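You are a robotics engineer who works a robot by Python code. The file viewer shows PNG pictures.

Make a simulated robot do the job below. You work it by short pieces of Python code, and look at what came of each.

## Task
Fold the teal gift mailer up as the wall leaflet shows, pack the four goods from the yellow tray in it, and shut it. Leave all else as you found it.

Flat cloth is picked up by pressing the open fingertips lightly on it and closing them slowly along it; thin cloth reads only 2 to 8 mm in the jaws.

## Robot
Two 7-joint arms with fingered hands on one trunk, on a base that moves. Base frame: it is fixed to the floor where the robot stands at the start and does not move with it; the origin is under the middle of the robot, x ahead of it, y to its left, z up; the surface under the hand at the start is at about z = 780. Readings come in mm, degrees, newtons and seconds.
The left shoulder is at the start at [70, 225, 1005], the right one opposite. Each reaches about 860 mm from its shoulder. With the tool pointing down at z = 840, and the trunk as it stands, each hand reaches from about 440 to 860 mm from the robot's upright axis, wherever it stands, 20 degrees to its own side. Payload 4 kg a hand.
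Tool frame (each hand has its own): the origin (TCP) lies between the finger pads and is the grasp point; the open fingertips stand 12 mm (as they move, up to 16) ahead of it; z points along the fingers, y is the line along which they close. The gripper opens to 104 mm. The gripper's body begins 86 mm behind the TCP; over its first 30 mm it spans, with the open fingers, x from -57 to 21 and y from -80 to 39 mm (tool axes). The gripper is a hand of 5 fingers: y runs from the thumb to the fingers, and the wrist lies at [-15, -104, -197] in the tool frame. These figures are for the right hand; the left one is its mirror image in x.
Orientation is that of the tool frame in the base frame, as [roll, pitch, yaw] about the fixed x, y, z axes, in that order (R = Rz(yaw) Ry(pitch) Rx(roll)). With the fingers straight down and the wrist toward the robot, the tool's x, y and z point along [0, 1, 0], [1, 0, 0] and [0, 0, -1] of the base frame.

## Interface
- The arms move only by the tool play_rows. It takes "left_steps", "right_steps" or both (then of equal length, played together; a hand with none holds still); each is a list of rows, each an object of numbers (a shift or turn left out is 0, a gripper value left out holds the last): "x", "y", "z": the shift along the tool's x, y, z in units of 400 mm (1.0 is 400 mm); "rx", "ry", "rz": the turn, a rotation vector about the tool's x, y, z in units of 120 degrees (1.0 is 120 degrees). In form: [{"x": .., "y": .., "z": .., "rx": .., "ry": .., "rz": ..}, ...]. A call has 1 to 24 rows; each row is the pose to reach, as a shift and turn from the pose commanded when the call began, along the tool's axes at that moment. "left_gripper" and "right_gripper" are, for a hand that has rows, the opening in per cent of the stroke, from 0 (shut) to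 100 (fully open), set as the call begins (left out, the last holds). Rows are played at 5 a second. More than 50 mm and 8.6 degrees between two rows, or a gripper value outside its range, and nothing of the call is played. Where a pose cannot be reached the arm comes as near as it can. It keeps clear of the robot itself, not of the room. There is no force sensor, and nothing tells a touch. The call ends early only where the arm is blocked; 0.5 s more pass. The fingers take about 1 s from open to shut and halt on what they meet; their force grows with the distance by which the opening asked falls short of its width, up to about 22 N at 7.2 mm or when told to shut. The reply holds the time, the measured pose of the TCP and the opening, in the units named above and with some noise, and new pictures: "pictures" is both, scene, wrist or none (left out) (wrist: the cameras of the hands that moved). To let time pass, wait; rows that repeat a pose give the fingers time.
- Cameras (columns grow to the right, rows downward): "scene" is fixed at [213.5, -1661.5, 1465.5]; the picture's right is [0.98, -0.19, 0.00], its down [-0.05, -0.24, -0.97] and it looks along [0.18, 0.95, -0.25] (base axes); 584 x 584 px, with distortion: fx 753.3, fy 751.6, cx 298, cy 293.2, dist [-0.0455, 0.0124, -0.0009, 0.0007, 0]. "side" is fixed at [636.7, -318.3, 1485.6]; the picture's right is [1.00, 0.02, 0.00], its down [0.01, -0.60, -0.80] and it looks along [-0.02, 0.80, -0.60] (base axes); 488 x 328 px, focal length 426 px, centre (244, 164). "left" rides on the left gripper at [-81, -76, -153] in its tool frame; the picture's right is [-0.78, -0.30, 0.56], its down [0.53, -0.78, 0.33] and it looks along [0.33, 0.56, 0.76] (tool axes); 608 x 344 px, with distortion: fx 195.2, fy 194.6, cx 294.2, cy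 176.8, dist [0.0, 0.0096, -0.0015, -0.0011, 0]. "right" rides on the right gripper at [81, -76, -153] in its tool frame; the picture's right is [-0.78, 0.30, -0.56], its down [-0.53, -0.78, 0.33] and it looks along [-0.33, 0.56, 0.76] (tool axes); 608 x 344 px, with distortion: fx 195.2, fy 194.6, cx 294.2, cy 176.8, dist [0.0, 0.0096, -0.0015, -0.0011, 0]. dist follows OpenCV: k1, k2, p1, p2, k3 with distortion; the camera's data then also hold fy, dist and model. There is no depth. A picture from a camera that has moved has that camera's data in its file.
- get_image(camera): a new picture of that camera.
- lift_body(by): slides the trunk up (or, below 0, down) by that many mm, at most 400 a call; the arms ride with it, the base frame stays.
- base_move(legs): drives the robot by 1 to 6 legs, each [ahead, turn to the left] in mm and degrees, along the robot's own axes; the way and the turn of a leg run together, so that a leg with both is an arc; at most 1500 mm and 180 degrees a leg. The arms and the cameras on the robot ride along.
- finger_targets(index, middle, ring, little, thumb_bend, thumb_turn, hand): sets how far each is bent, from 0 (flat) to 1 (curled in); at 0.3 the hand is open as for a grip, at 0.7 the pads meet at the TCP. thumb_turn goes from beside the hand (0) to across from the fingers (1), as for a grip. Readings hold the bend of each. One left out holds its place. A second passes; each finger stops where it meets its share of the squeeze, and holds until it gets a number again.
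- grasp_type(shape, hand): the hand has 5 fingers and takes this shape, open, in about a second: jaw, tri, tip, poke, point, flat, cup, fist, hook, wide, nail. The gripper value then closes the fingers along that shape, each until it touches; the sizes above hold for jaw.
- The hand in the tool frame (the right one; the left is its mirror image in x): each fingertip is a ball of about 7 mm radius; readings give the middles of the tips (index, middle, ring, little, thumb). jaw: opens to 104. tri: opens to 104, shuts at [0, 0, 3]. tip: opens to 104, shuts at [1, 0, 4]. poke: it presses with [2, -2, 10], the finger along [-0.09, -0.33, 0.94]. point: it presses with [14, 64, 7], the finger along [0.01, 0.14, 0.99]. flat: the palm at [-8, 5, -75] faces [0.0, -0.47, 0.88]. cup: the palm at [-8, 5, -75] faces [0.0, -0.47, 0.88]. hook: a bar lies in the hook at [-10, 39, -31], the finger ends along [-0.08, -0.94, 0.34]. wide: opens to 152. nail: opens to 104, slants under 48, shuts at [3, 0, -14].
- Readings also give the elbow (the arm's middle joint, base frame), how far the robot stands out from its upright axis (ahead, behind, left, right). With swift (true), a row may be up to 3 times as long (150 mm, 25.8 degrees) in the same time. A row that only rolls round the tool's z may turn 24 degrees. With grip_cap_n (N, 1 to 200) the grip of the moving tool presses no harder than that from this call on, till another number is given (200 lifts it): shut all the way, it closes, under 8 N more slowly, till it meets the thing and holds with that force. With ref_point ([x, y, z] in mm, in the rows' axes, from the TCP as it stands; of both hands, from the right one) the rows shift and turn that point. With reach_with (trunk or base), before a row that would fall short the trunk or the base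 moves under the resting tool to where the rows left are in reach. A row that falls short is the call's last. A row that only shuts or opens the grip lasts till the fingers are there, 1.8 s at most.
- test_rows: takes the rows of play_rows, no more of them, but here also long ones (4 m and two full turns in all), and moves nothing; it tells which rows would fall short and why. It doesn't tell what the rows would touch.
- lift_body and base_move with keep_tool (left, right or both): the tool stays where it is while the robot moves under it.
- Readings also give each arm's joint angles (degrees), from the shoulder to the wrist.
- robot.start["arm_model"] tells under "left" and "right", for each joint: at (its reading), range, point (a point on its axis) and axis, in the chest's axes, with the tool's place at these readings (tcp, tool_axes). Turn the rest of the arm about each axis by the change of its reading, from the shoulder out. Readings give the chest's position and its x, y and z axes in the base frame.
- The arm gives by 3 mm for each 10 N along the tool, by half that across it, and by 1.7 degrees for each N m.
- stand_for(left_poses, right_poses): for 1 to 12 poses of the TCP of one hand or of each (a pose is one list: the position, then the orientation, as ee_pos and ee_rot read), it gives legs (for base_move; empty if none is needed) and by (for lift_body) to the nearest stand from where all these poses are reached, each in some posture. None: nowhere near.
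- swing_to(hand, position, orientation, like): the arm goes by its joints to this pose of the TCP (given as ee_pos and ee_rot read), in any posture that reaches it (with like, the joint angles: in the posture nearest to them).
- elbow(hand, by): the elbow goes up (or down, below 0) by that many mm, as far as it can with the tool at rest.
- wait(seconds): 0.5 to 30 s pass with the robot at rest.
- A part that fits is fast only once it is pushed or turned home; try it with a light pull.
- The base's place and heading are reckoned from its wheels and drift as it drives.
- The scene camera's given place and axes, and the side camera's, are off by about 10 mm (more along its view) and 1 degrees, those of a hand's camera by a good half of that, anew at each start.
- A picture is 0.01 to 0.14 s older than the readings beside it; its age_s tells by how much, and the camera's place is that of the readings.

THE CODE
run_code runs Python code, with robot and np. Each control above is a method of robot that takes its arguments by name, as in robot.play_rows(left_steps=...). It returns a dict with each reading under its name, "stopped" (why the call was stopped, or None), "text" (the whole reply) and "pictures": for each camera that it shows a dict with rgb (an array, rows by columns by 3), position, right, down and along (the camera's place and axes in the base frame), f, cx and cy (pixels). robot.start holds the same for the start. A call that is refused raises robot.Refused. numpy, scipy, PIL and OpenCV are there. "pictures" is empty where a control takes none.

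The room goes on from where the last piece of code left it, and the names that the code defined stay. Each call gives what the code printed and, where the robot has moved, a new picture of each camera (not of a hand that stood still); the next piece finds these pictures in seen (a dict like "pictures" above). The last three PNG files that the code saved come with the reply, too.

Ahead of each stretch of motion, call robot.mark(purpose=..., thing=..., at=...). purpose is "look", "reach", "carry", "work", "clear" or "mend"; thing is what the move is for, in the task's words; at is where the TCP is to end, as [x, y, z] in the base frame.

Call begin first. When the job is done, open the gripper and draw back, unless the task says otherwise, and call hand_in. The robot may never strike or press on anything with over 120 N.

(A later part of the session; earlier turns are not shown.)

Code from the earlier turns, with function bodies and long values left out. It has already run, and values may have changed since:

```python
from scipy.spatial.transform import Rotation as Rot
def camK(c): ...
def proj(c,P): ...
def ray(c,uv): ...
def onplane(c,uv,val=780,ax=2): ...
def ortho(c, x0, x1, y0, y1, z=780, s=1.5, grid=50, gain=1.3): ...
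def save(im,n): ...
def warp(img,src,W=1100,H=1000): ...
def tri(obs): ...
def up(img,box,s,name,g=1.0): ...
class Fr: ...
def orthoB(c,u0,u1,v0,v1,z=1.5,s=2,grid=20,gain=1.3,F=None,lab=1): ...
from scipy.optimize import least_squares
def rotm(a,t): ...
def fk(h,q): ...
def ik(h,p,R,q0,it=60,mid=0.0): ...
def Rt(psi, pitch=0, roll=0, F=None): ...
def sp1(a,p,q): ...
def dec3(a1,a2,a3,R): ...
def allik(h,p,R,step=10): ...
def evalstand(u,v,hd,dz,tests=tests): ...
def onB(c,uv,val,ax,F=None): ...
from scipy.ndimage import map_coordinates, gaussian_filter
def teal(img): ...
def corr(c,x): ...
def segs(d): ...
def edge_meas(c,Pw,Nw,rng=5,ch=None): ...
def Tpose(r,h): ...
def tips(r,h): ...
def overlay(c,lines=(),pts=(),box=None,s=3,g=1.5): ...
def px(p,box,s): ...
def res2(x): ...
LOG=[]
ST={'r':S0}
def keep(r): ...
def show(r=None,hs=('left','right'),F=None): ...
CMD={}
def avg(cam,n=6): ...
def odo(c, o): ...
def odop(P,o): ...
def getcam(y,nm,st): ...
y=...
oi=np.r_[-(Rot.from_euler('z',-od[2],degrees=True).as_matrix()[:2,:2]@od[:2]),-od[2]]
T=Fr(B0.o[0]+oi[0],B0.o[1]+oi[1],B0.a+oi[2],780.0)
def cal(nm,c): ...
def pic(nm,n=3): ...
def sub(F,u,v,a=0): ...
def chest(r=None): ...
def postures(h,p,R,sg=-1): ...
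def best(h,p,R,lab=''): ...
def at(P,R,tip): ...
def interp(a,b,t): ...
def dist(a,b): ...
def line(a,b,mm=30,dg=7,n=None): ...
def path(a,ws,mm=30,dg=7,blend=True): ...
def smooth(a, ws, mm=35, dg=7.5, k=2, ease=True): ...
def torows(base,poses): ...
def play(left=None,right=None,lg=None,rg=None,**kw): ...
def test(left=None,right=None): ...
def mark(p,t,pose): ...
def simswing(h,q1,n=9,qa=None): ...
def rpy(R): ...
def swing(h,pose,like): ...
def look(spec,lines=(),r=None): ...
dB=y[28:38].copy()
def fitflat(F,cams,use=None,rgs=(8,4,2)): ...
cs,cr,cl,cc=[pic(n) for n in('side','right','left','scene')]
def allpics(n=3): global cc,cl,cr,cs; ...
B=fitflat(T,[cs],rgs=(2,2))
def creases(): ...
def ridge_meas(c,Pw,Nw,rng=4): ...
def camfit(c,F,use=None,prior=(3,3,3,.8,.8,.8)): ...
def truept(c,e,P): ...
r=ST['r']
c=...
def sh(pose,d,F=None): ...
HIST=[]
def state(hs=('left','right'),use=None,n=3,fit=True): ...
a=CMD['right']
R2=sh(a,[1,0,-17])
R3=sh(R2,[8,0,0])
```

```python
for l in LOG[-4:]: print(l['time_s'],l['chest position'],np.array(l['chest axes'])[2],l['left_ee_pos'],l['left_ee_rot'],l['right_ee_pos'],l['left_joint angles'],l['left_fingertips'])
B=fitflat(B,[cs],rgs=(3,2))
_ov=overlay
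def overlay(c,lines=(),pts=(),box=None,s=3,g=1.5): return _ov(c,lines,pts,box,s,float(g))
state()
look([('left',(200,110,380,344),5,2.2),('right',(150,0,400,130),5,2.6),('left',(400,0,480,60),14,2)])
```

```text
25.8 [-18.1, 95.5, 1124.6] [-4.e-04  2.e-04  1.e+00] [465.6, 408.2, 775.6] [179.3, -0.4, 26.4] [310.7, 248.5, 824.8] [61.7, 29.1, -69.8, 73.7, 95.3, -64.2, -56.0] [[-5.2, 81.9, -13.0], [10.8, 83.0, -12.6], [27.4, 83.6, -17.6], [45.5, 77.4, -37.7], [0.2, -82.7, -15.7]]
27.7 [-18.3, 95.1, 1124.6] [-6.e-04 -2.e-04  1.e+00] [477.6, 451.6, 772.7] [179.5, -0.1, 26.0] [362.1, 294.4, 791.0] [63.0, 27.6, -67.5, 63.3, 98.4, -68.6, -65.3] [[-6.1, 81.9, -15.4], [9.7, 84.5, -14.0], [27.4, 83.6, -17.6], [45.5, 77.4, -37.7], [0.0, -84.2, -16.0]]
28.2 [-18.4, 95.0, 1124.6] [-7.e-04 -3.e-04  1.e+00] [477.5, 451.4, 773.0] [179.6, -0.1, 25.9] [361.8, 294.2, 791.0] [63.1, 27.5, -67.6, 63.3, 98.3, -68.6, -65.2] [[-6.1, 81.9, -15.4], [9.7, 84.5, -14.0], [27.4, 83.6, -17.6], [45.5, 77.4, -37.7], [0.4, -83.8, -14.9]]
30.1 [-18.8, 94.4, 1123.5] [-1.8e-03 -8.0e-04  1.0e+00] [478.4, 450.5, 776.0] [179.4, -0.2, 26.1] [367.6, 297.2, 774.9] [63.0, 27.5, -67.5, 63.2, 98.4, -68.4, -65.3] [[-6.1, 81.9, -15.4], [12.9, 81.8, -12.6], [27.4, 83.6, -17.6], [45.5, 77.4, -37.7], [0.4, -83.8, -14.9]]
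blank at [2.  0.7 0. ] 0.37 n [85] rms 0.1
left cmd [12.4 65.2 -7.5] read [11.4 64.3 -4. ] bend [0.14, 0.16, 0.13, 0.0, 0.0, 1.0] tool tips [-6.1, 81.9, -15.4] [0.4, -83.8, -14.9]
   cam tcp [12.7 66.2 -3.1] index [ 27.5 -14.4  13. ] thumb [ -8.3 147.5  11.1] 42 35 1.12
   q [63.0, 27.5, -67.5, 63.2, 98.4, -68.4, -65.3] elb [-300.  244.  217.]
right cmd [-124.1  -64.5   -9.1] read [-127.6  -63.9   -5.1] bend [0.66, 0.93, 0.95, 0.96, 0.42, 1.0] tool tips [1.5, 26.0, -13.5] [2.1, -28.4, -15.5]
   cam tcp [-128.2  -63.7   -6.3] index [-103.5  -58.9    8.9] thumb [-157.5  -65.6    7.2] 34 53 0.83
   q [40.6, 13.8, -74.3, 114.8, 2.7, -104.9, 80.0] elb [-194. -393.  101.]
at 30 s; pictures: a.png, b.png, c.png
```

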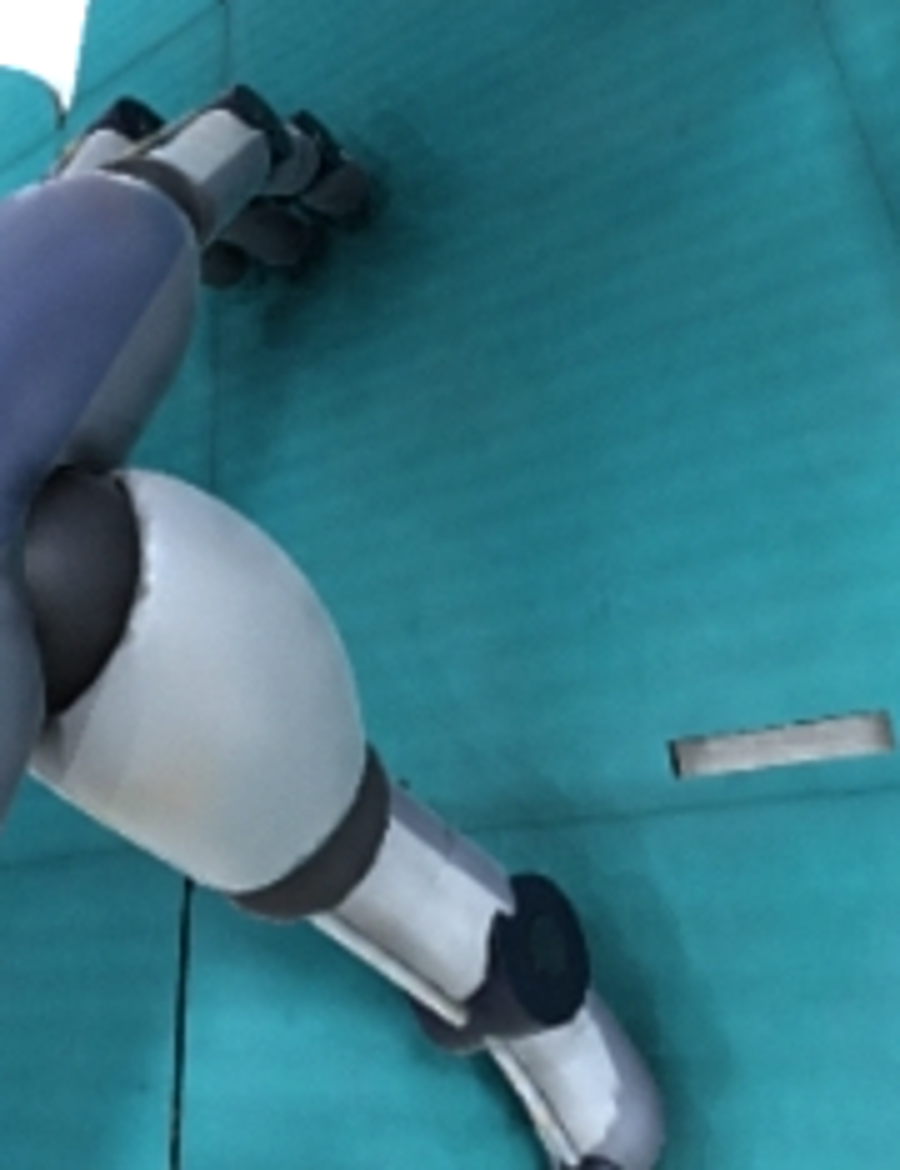

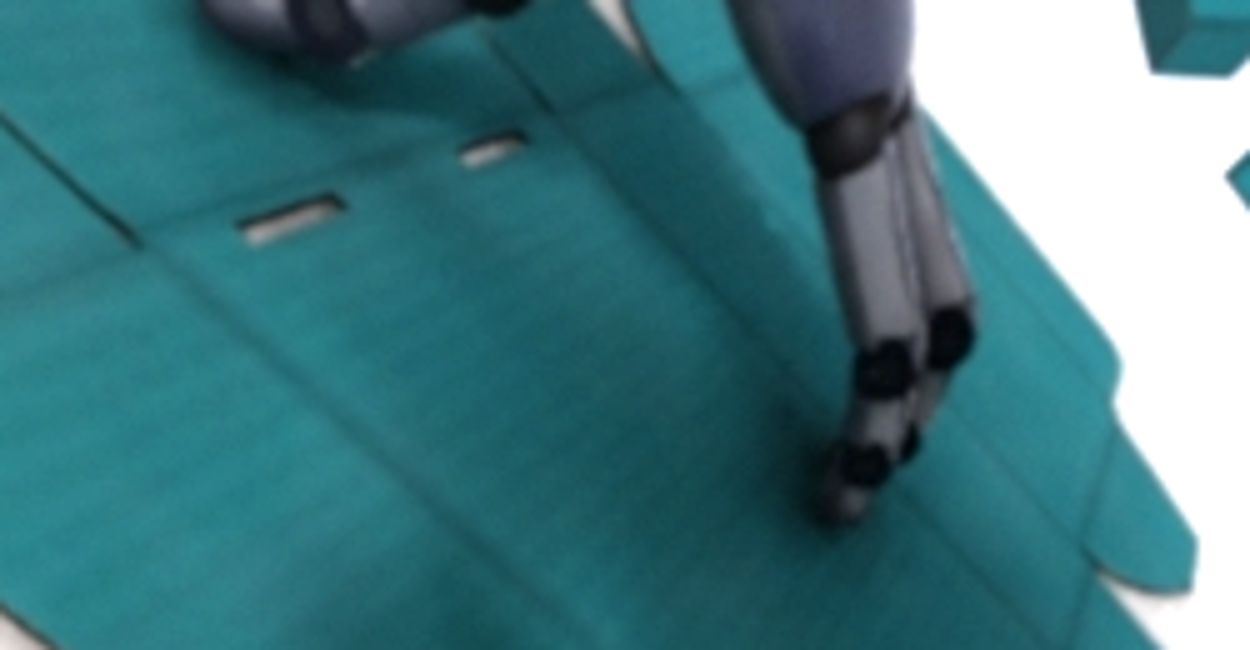

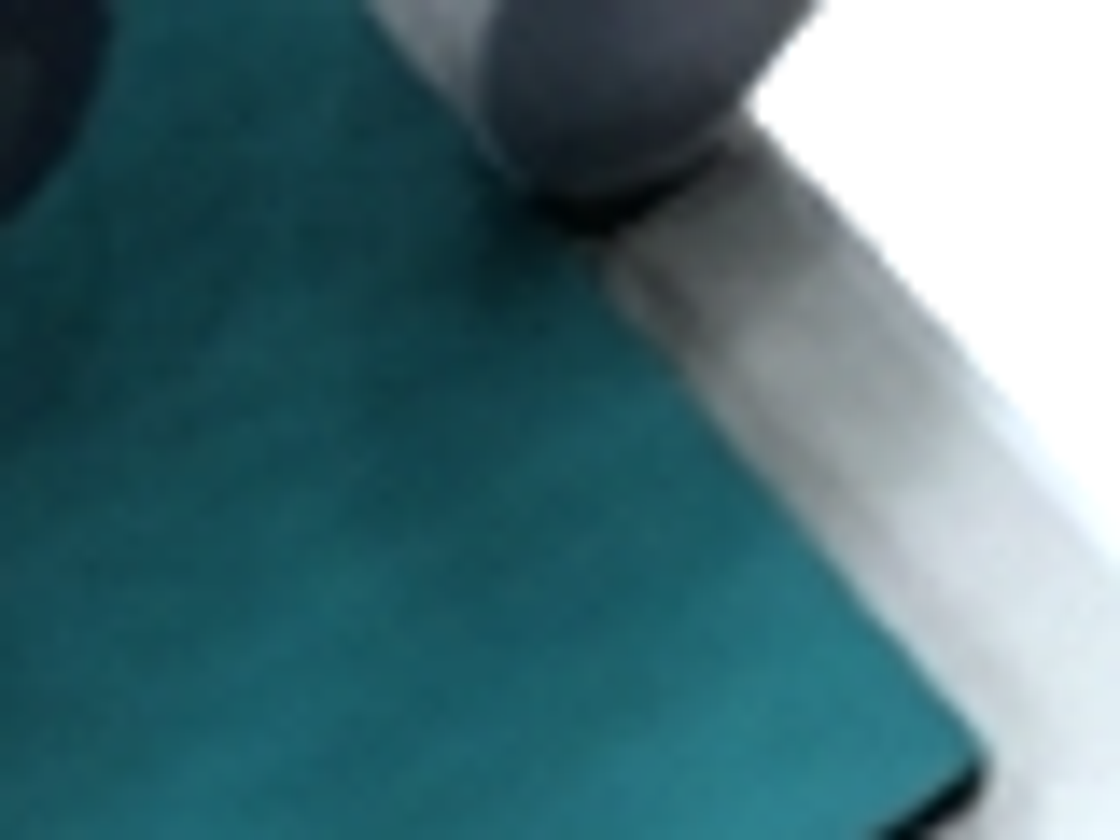

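```python
for l in LOG[2:]:
    c,Rc=chest(l); s=''
    for h in('left','right'):
        p,R,_,_=fk(h,l[h+'_joint angles']); s+=f" {h} read-fk {(T.R.T@(np.array(l[h+'_ee_pos'])-(c+Rc@p))).round(1)}"
    print(l['time_s'],l['chest position'][2],s)
r=ST['r']
for dz in(-3,0):
    c=dict(cl);c['position']=cl['position']+[0,0,dz]
    e,n1,n2,rms=camfit(c,B,prior=(20,20,20,3,3,3)); print(B.l(truept(c,e,Tpose(r,'left')[0]+[0,0,dz])).round(1),n1,n2,rms)
save(orthoB(cl,-170,110,-200,200,z=2,s=3,grid=10,gain=2.0),'a.png')
```

```text
7.8 1124.4  left read-fk [ 0.3  1.  -0.2] right read-fk [0.7 0.4 1.5]
12.9 1124.3  left read-fk [ 0.3  1.  -0.2] right read-fk [-0.2  0.2 -0. ]
17.5 1126.2  left read-fk [ 0.   1.3 -0.7] right read-fk [ 0.4  0.4 -0.9]
19.1 1126.3  left read-fk [-0.   0.1 -1.3] right read-fk [ 0.5  0.5 -1.1]
19.9 1126.4  left read-fk [ 0.4 -1.2 -0.8] right read-fk [ 0.7 -0.1 -1. ]
21.6 1126.9  left read-fk [ 1.3 -1.  -0.5] right read-fk [ 1.4  0.  -0.9]
22.9 1126.9  left read-fk [ 0.8 -0.9 -0.4] right read-fk [ 1.3  0.1 -0.8]
23.8 1126.9  left read-fk [ 0.9 -0.4 -0.3] right read-fk [ 1.3  0.1 -0.9]
25.8 1124.6  left read-fk [0.9 0.7 0.2] right read-fk [ 0.2 -0.3  0.4]
27.7 1124.6  left read-fk [-0.3  0.4 -2.3] right read-fk [ 0.  -0.1  2.2]
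28.2 1124.6  left read-fk [-0.7  1.  -2.4] right read-fk [-0.5 -0.6  1.9]
30.1 1123.5  left read-fk [-0.6  0.3  1.4] right read-fk [-1.3  0.3  0.4]
[12.7 66.2 -3.1] 42 35 1.1154540890075273
[12.7 66.2 -3.1] 42 35 1.114482279826508
at 30 s; pictures: a.png
```

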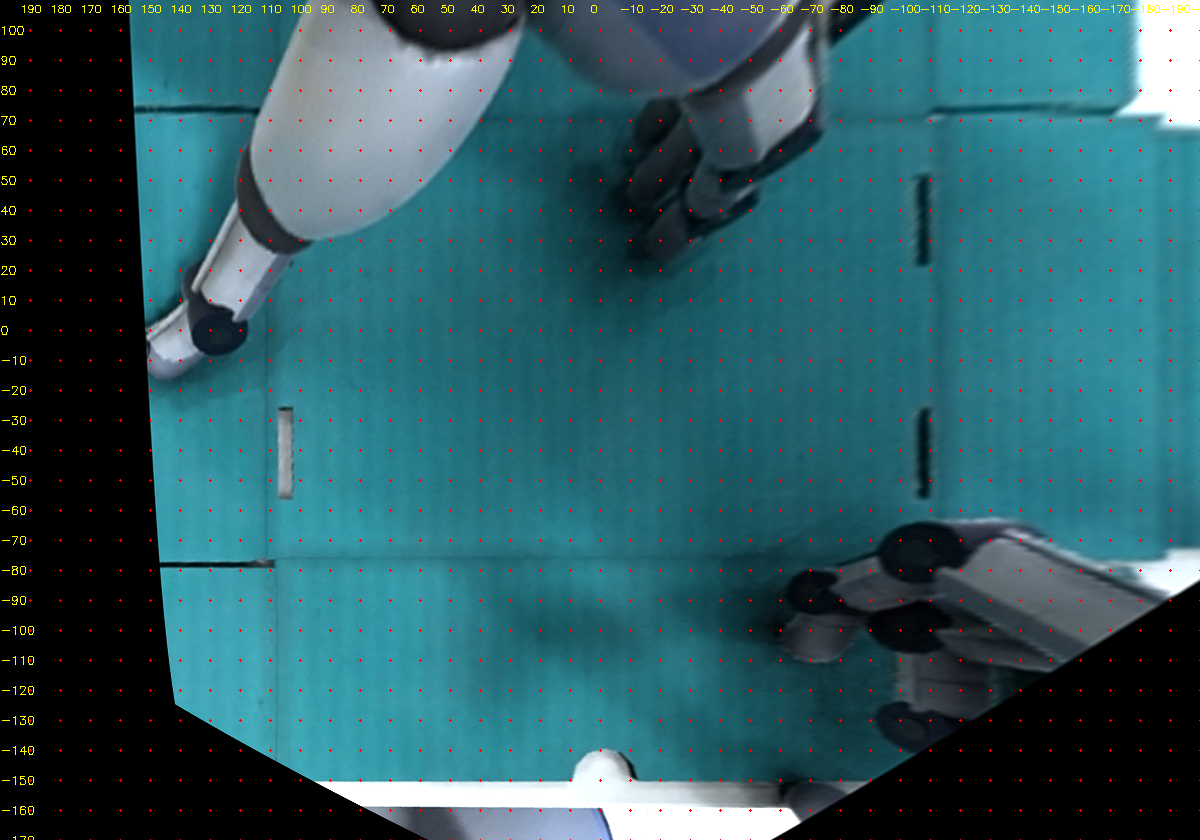

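```python
a=CMD['right']; l=CMD['left']; L5=sh(l,[0,0,-5.5]); R4=sh(a,[4,0,-1])
mark('work','front wall of the mailer',R4)
play(left=[sh(l,[0,0,-3]),L5,L5,L5,L5],right=[a,a,sh(a,[1,0,-1]),sh(a,[2.5,0,-1]),R4])
allpics(); B=fitflat(B,[cs],rgs=(3,2)); state(); print(ST['r']['chest position'],ST['r']['chest axes'][2])
look([('right',(260,200,340,290),11,2.2),('left',(400,0,480,60),14,2)])
```

```text
blank at [4.2 1.  0. ] 0.95 n [87] rms 0.1
left cmd [ 10.8  64.9 -13. ] read [11.  64.1 -4.8] bend [0.14, 0.15, 0.13, 0.0, 0.0, 1.0] tool tips [-6.1, 81.9, -15.4] [0.4, -83.8, -14.9]
   cam tcp [11.5 66.2 -3.6] index [ 25.8 -14.5  12.7] thumb [ -9.2 147.5  10.3] 37 34 1.11
   q [62.8, 27.4, -67.3, 62.8, 98.3, -68.1, -65.5] elb [-302.  248.  214.]
right cmd [-123.   -63.5  -10.1] read [-126.9  -64.3   -5.4] bend [0.64, 0.93, 0.95, 0.96, 0.42, 1.0] tool tips [0.8, 26.5, -14.0] [2.1, -28.4, -15.5]
   cam tcp [-127.1  -64.3   -6.8] index [-101.9  -60.4    9. ] thumb [-156.5  -66.     6.8] 33 50 0.78
   q [40.7, 13.9, -74.1, 114.3, 2.8, -104.4, 79.9] elb [-194. -394.  104.]
[-19.5, 95.0, 1124.6] [-0.0026, -0.0012, 1.0]
at 32 s; pictures: scene, side, a.png, b.png
```

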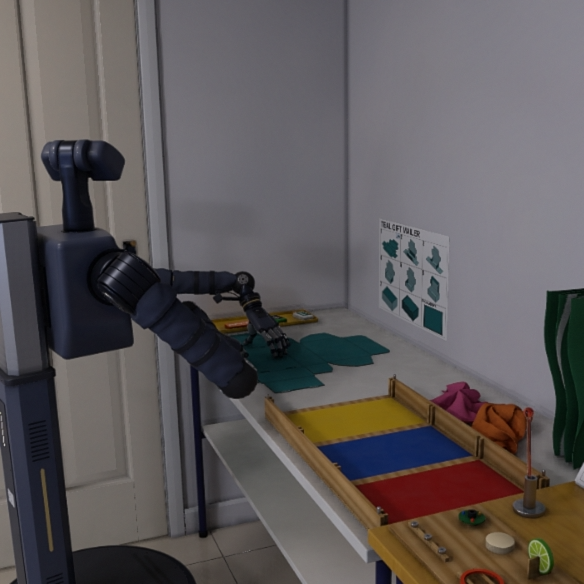

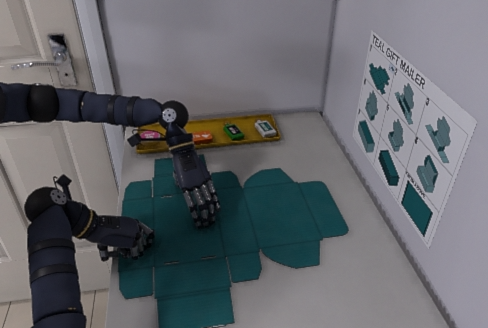

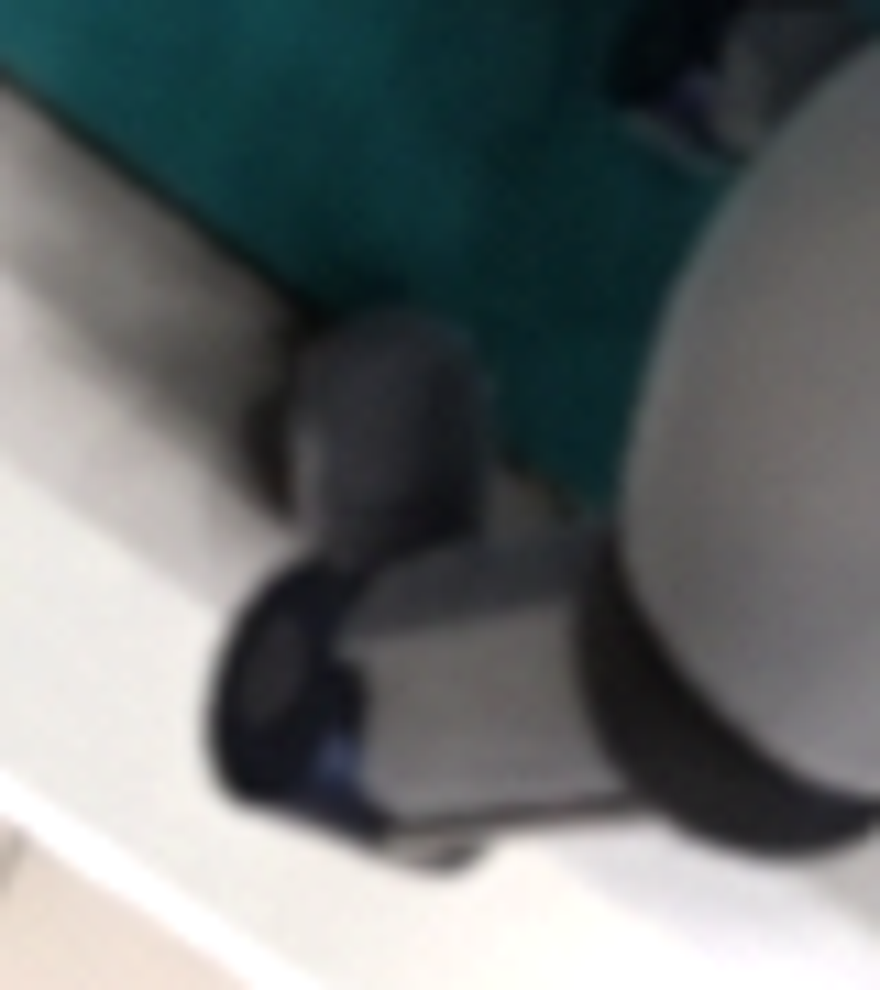

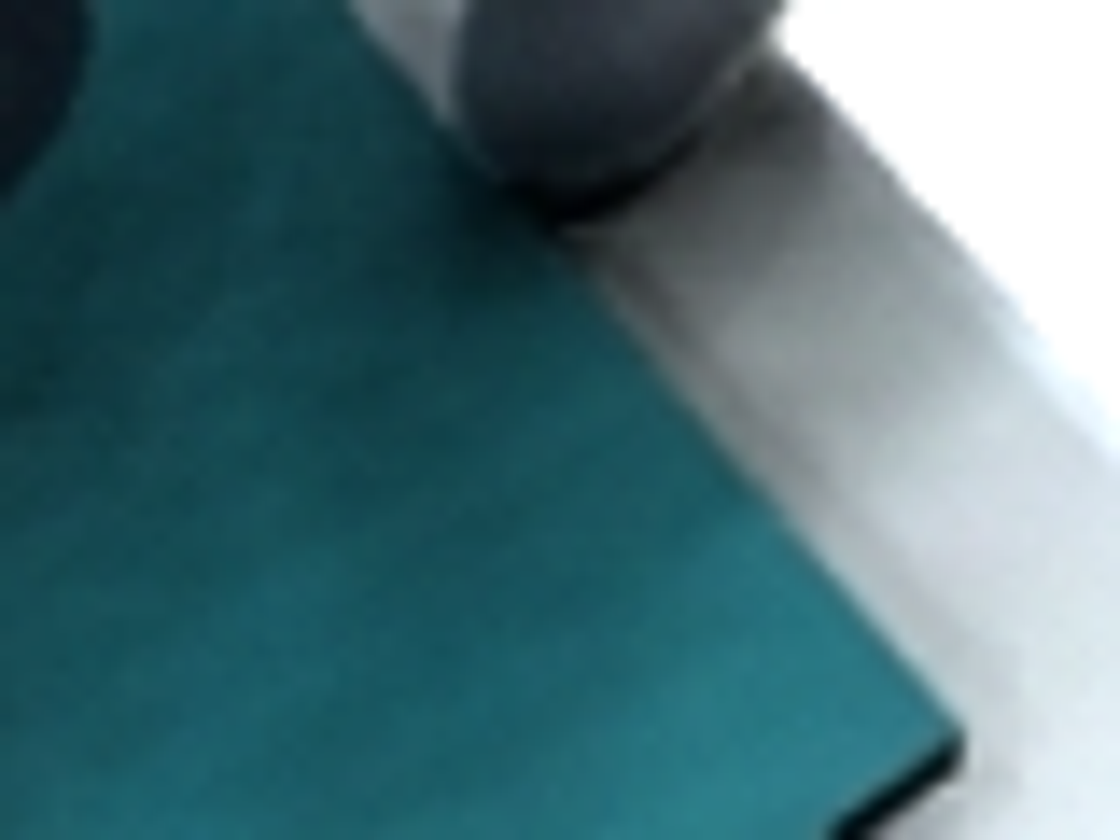

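```python
a=CMD['right']; A0=sh(a,[-4,0,3.3])   # unloaded pose at angle 0
def arcF(th,pre=3.5):
    t=np.radians(th); return sh(A0,[75*(1-np.cos(t))+pre*np.cos(t),0,75*np.sin(t)-pre*np.sin(t)])
rows=[arcF(t,4) for t in(0,2.5,6,11,17,23,29,35)]
mark('work','front wall of the mailer',rows[-1])
play(right=rows)
state(fit=False); print(ST['r']['chest position'],ST['r']['chest axes'][2])
look([('right',(150,120,380,310),5,2.2),('left',(300,0,608,200),4,1.6)])
```

```text
left cmd [ 10.8  64.9 -13. ] read [11.7 65.2 -5.1] bend [0.14, 0.16, 0.13, 0.0, 0.0, 1.0] tool tips [-6.1, 81.9, -15.4] [0.4, -83.8, -14.9]
   index [ 25.9 -15.3  11.8] thumb [ -8.9 146.8   8.2]
   q [62.7, 27.5, -67.2, 63.0, 98.4, -68.1, -65.6] elb [-302.  248.  214.]
right cmd [-110.1  -63.5   33.9] read [-108.6  -63.9   32.9] bend [0.64, 0.93, 0.95, 0.96, 0.43, 1.0] tool tips [0.8, 26.5, -14.0] [1.8, -27.8, -15.0]
   index [-83.4 -60.1  48.7] thumb [-137.4  -65.6   45.9]
   q [44.7, 13.0, -70.3, 115.2, 7.0, -108.3, 77.3] elb [-176. -386.  119.]
[-18.4, 94.3, 1125.0] [-0.0013, -0.0007, 1.0]
at 34 s; pictures: scene, right, side, a.png, b.png
```

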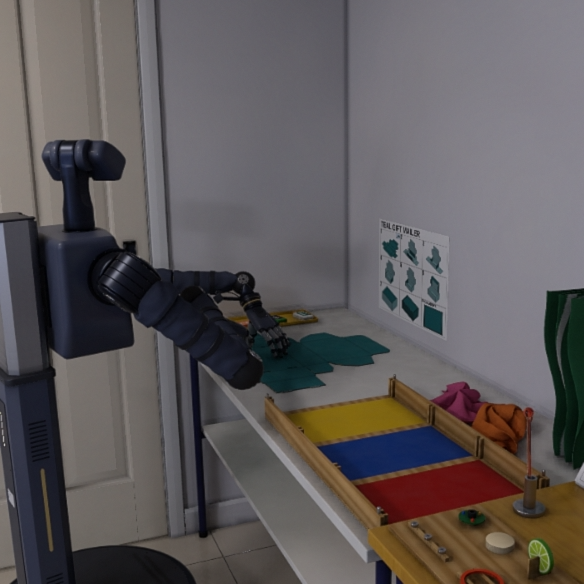

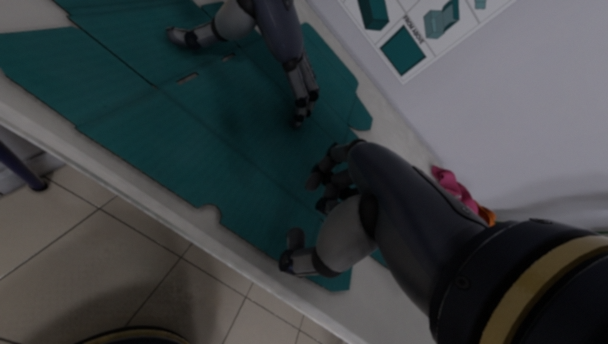

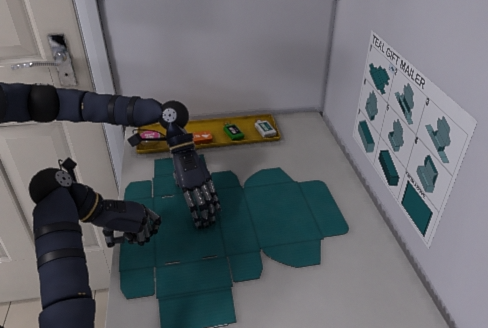

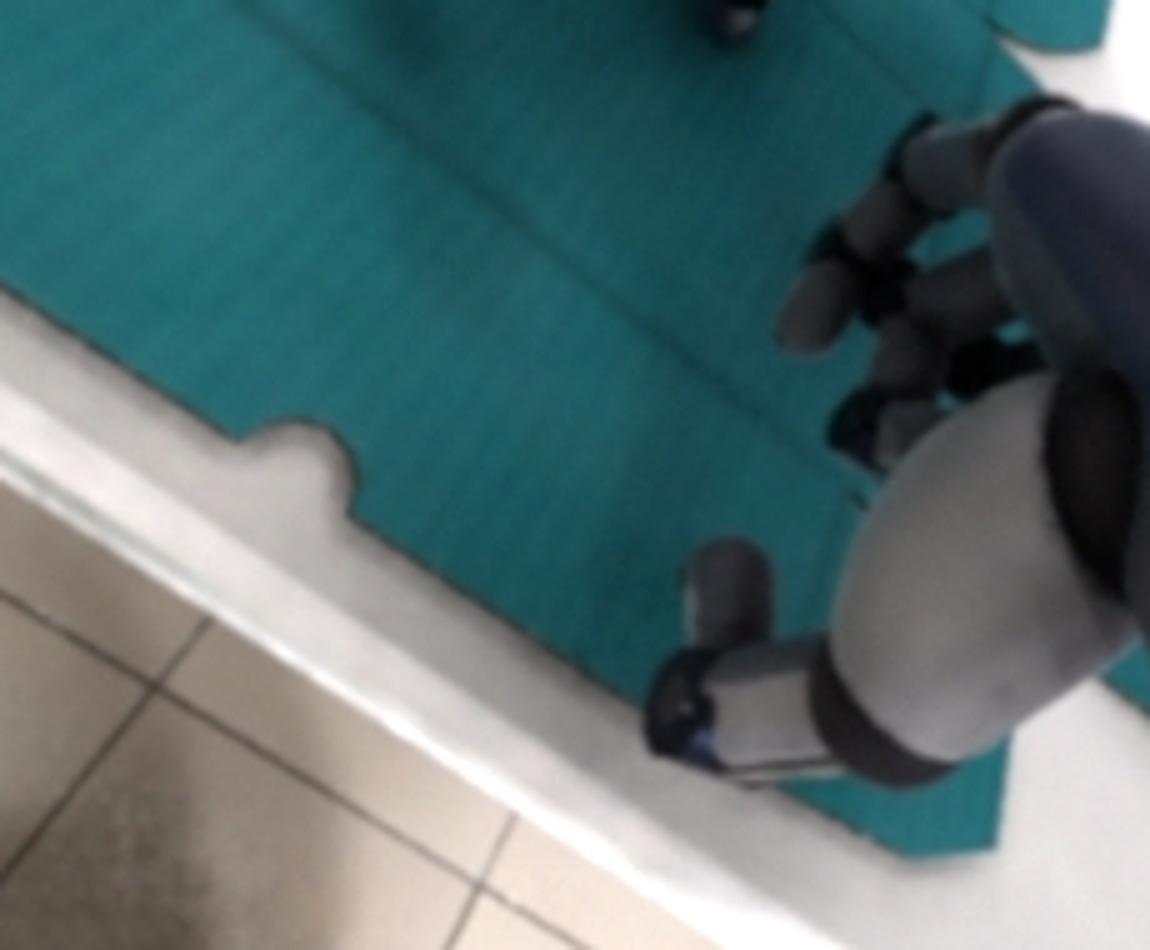

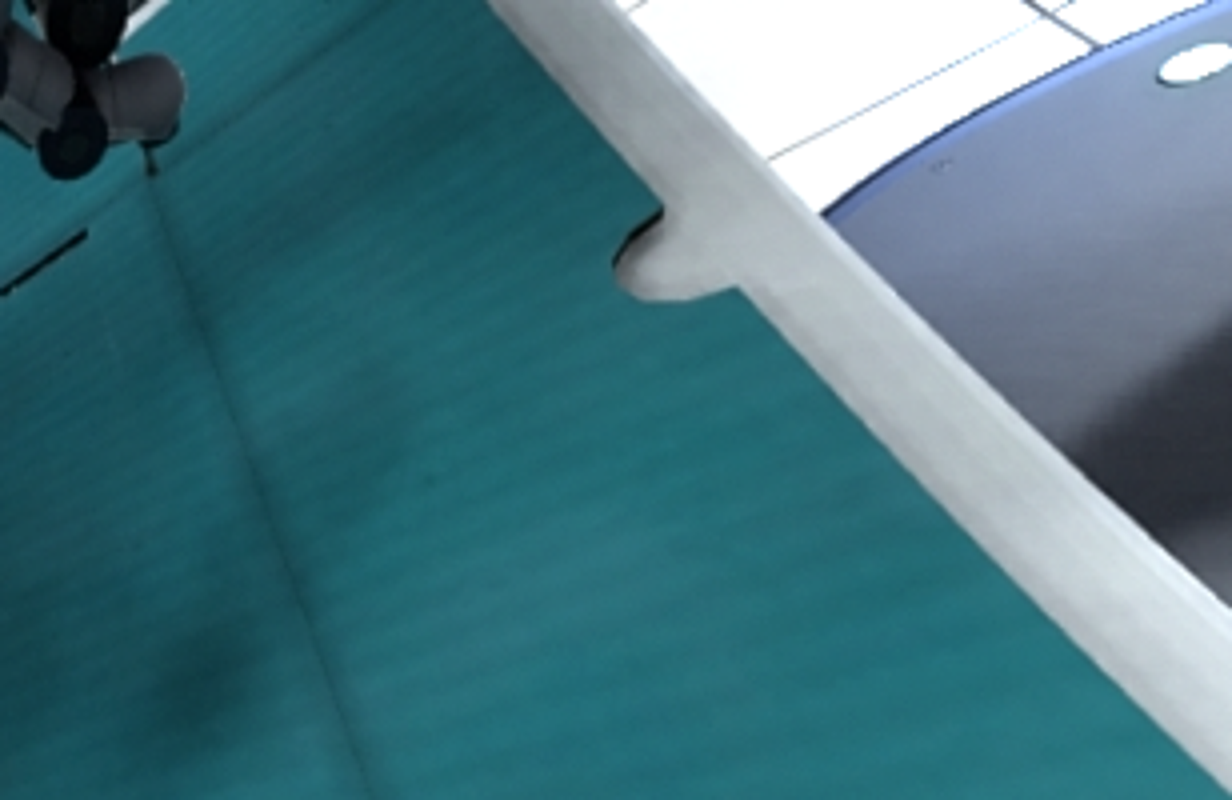

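```python
B=fitflat(B,[cs],rgs=(4,2)); state()
look([('left',(290,0,380,50),13,2.2),('right',(260,200,340,290),11,2.2),('side',(90,215,170,260),14,2.2)])
```

```text
blank at [5.7 1.  0. ] 1.38 n [86] rms 0.12
left cmd [  9.9  64.8 -13. ] read [10.7 65.2 -5.1] bend [0.14, 0.16, 0.13, 0.0, 0.0, 1.0] tool tips [-6.1, 81.9, -15.4] [0.4, -83.8, -14.9]
   cam tcp [12.4 66.9 -5. ] index [ 26.  -13.7  12.1] thumb [ -7.7 148.6   8. ] 38 40 1.22
   q [62.7, 27.5, -67.2, 63.0, 98.4, -68.1, -65.6] elb [-302.  248.  214.]
right cmd [-112.   -62.7   33.9] read [-110.5  -63.1   32.9] bend [0.64, 0.93, 0.95, 0.96, 0.43, 1.0] tool tips [0.8, 26.5, -14.0] [1.8, -27.8, -15.0]
   cam tcp [-109.3  -61.9   30.4] index [-84.1 -58.3  46.3] thumb [-138.2  -63.2   43.3] 39 49 0.99
   q [44.7, 13.0, -70.3, 115.2, 7.0, -108.3, 77.3] elb [-176. -386.  119.]
at 34 s; pictures: a.png, b.png, c.png
```

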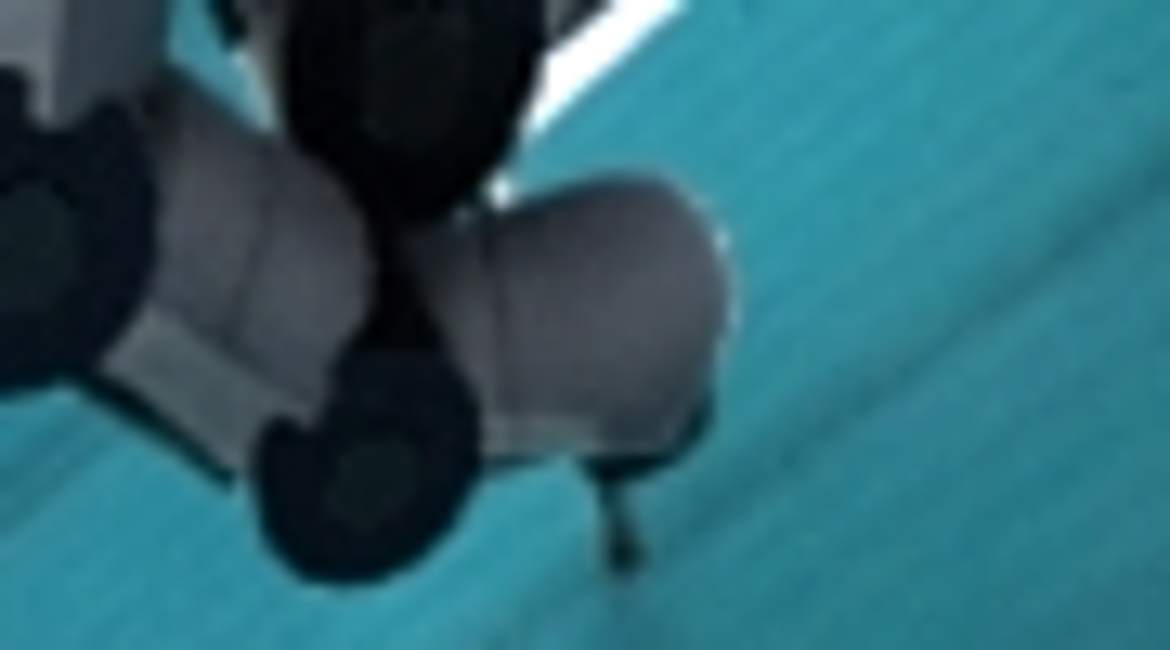

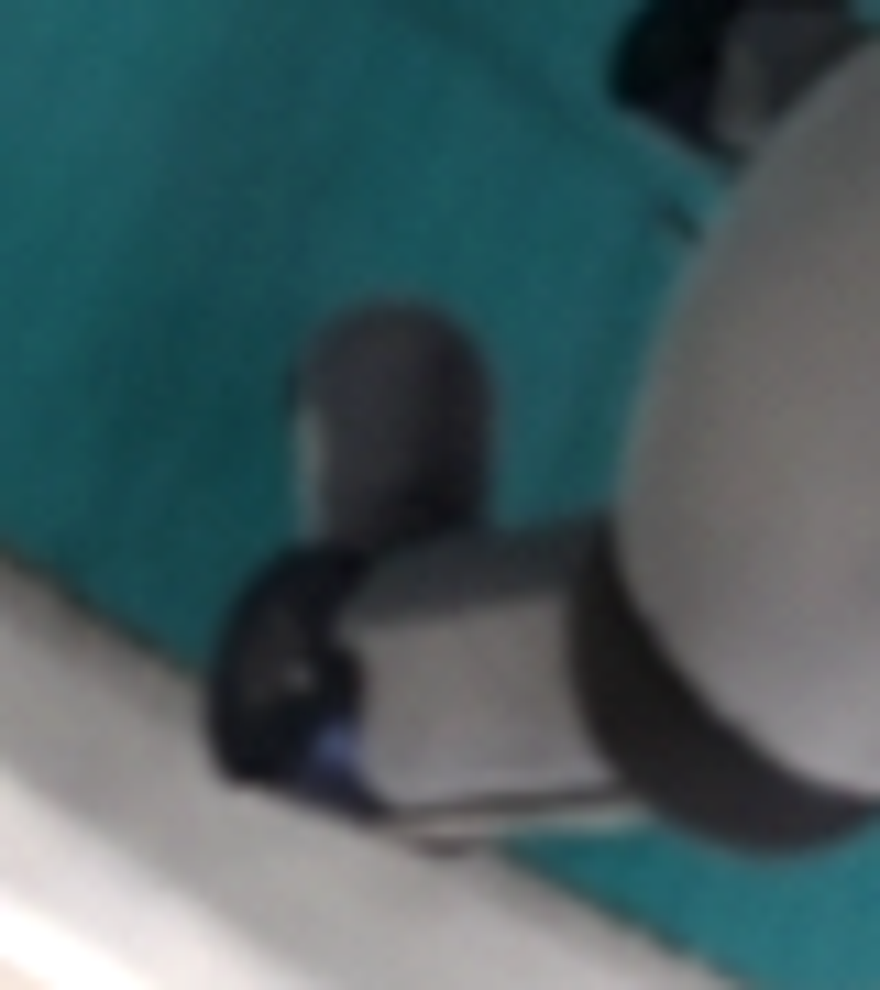

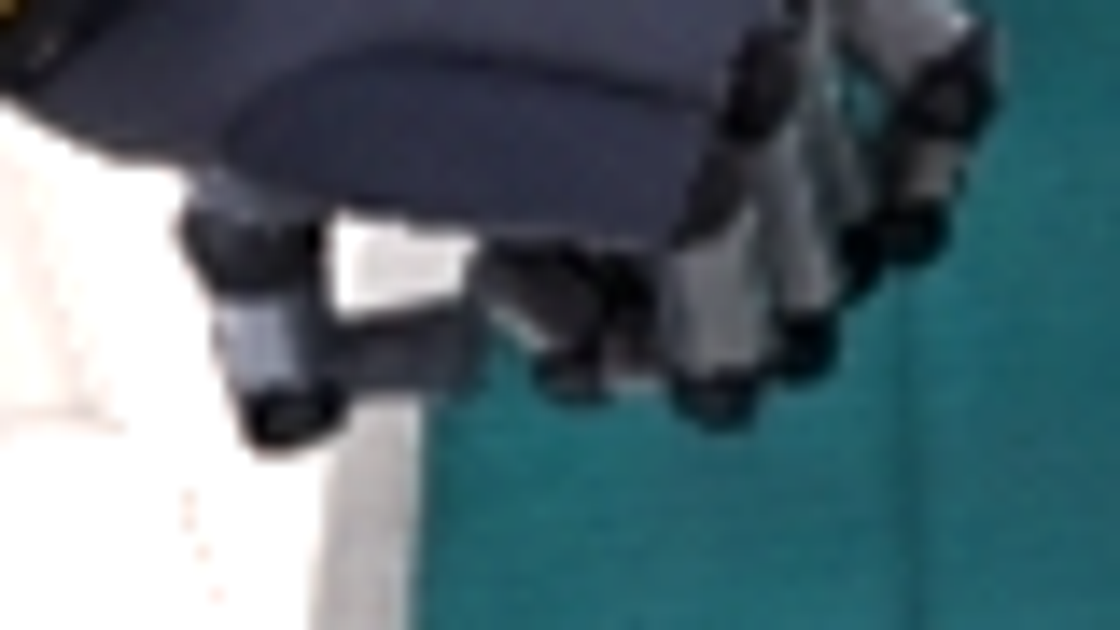

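```python
def rot_about(pose,P,axis,deg):
    Q=Rot.from_rotvec(np.radians(deg)*np.asarray(axis,float)/np.linalg.norm(axis)).as_matrix(); return (Q@(pose[0]-P)+P,Q@pose[1])
mark('mend','front wall of the mailer',CMD['right'])
r=keep(robot.finger_targets(index=0.92,hand='right')); print(r['right_fingertips'],r['right_bend'])
TH=np.array(r['right_fingertips'][4])
l=CMD['left']; th=l[0]+l[1]@[0,-84,-15]
L6=sh(rot_about(l,th,l[1][:,0],4),[0,0,2.5]); print(B.l(L6[0]+L6[1]@[0,82,-13]),B.l(L6[0]+L6[1]@[0,-84,-15]))
Rr=Rt(2,-9,F=B)
R5=at(B.w([-161,-55,14]),Rr,TH); best('right',*R5)
rp=smooth(CMD['right'],[at(B.w([-161,-57,30]),Rr,TH),R5],mm=14,dg=4,k=1); test(right=rp)
```

```text
[[5.8, -1.5, -29.1], [-9.0, -4.3, -46.7], [-25.4, -6.9, -54.5], [-36.4, -7.5, -60.9], [1.8, -27.8, -15.0]] [0.83, 0.93, 0.95, 0.96, 0.43, 1.0]
[ 29.05784997 -14.37123076  -9.07470274] [ -9.91101876 146.43036971   4.5       ]
 right 18 mg 32 q [  85   11 -111  109   52  -83  118] elb [ -93. -351.  308.] wrist [-200.  -77.  206.]
every row is in reach
right fingertips at the last pose, as now bent (base frame): [[365.0, 309.0, 804.0], [368.0, 294.0, 822.0], [371.0, 278.0, 830.0], [373.0, 268.0, 836.0], [338.0, 298.0, 794.0]]
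at 36 s; pictures: scene, right, side
```

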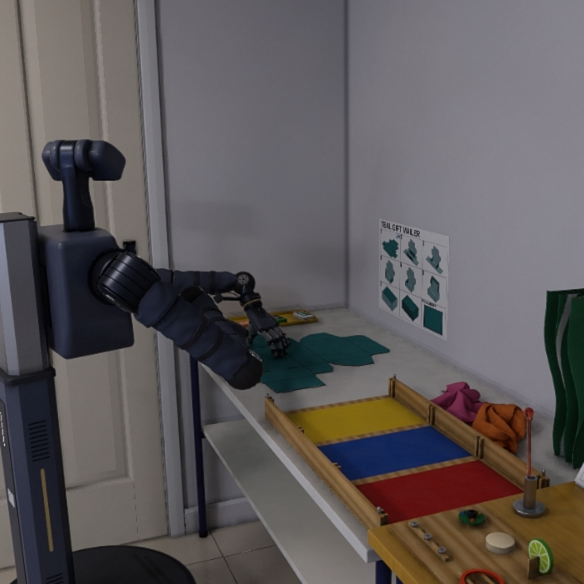

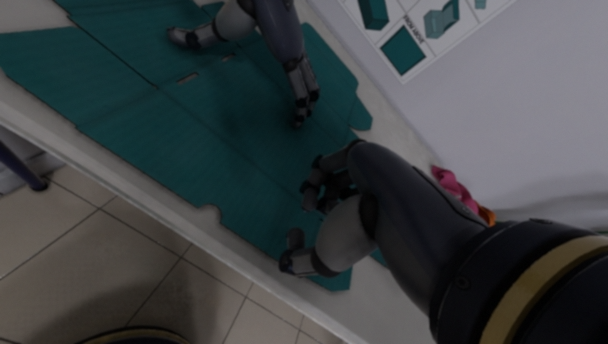

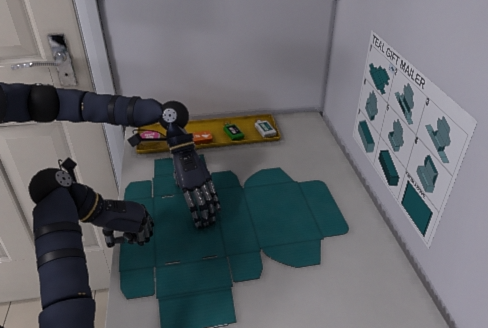

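```python
L6=rot_about(l,th,l[1][:,0],3)
R6=at(B.w([-160,-55,4]),Rr,TH)
rp=rp+[at(B.w([-160.5,-55,8]),Rr,TH),R6]
mark('mend','front wall of the mailer',R6)
play(left=line(l,L6,n=3),right=rp)
allpics(); B=fitflat(B,[cs],rgs=(3,2)); state(); r=ST['r']; print(r['chest position'],r['chest axes'][2],r['left_fingertips'],r['right_fingertips'])
look([('right',(260,200,340,290),11,2.2),('left',(340,0,480,80),9,2),('side',(80,215,170,275),12,2.2)])
```

```text
blank at [5.7 1.  0. ] 1.38 n [86] rms 0.11
left cmd [  9.6  65.7 -17.4] read [10.1 64.8 -3.7] bend [0.14, 0.15, 0.13, 0.0, 0.0, 1.0] tool tips [-5.7, 82.9, -14.5] [0.1, -82.7, -14.6]
   cam tcp [11.4 67.1 -2.6] index [ 24.8 -14.9  12.2] thumb [ -7.9 147.6  11.6] 36 40 1.3
   q [63.1, 27.1, -67.5, 62.8, 97.8, -68.3, -65.5] elb [-300.  245.  215.]
right cmd [-134.9  -55.9  -15.2] read [-137.3  -54.5  -11.5] bend [0.92, 0.93, 0.95, 0.96, 0.44, 1.0] tool tips [5.1, -15.0, -43.1] [1.8, -27.8, -15.0]
   cam tcp [-138.1  -54.7  -12.3] index [-146.4  -50.1   32.6] thumb [-163.3  -53.9    6.8] 30 39 0.86
   q [45.3, 11.7, -71.8, 108.0, 19.7, -106.6, 84.8] elb [-174. -376.  118.]
[-20.3, 95.0, 1124.8] [-0.0028, -0.0008, 1.0] [[-5.7, 82.9, -14.5], [11.4, 83.6, -13.4], [27.4, 83.6, -17.6], [45.5, 77.4, -37.7], [0.1, -82.7, -14.6]] [[5.1, -15.0, -43.1], [-9.0, -4.3, -46.7], [-25.4, -6.9, -54.5], [-36.4, -7.5, -60.9], [1.8, -27.8, -15.0]]
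at 38 s; pictures: scene, right, side, a.png, b.png, c.png
```

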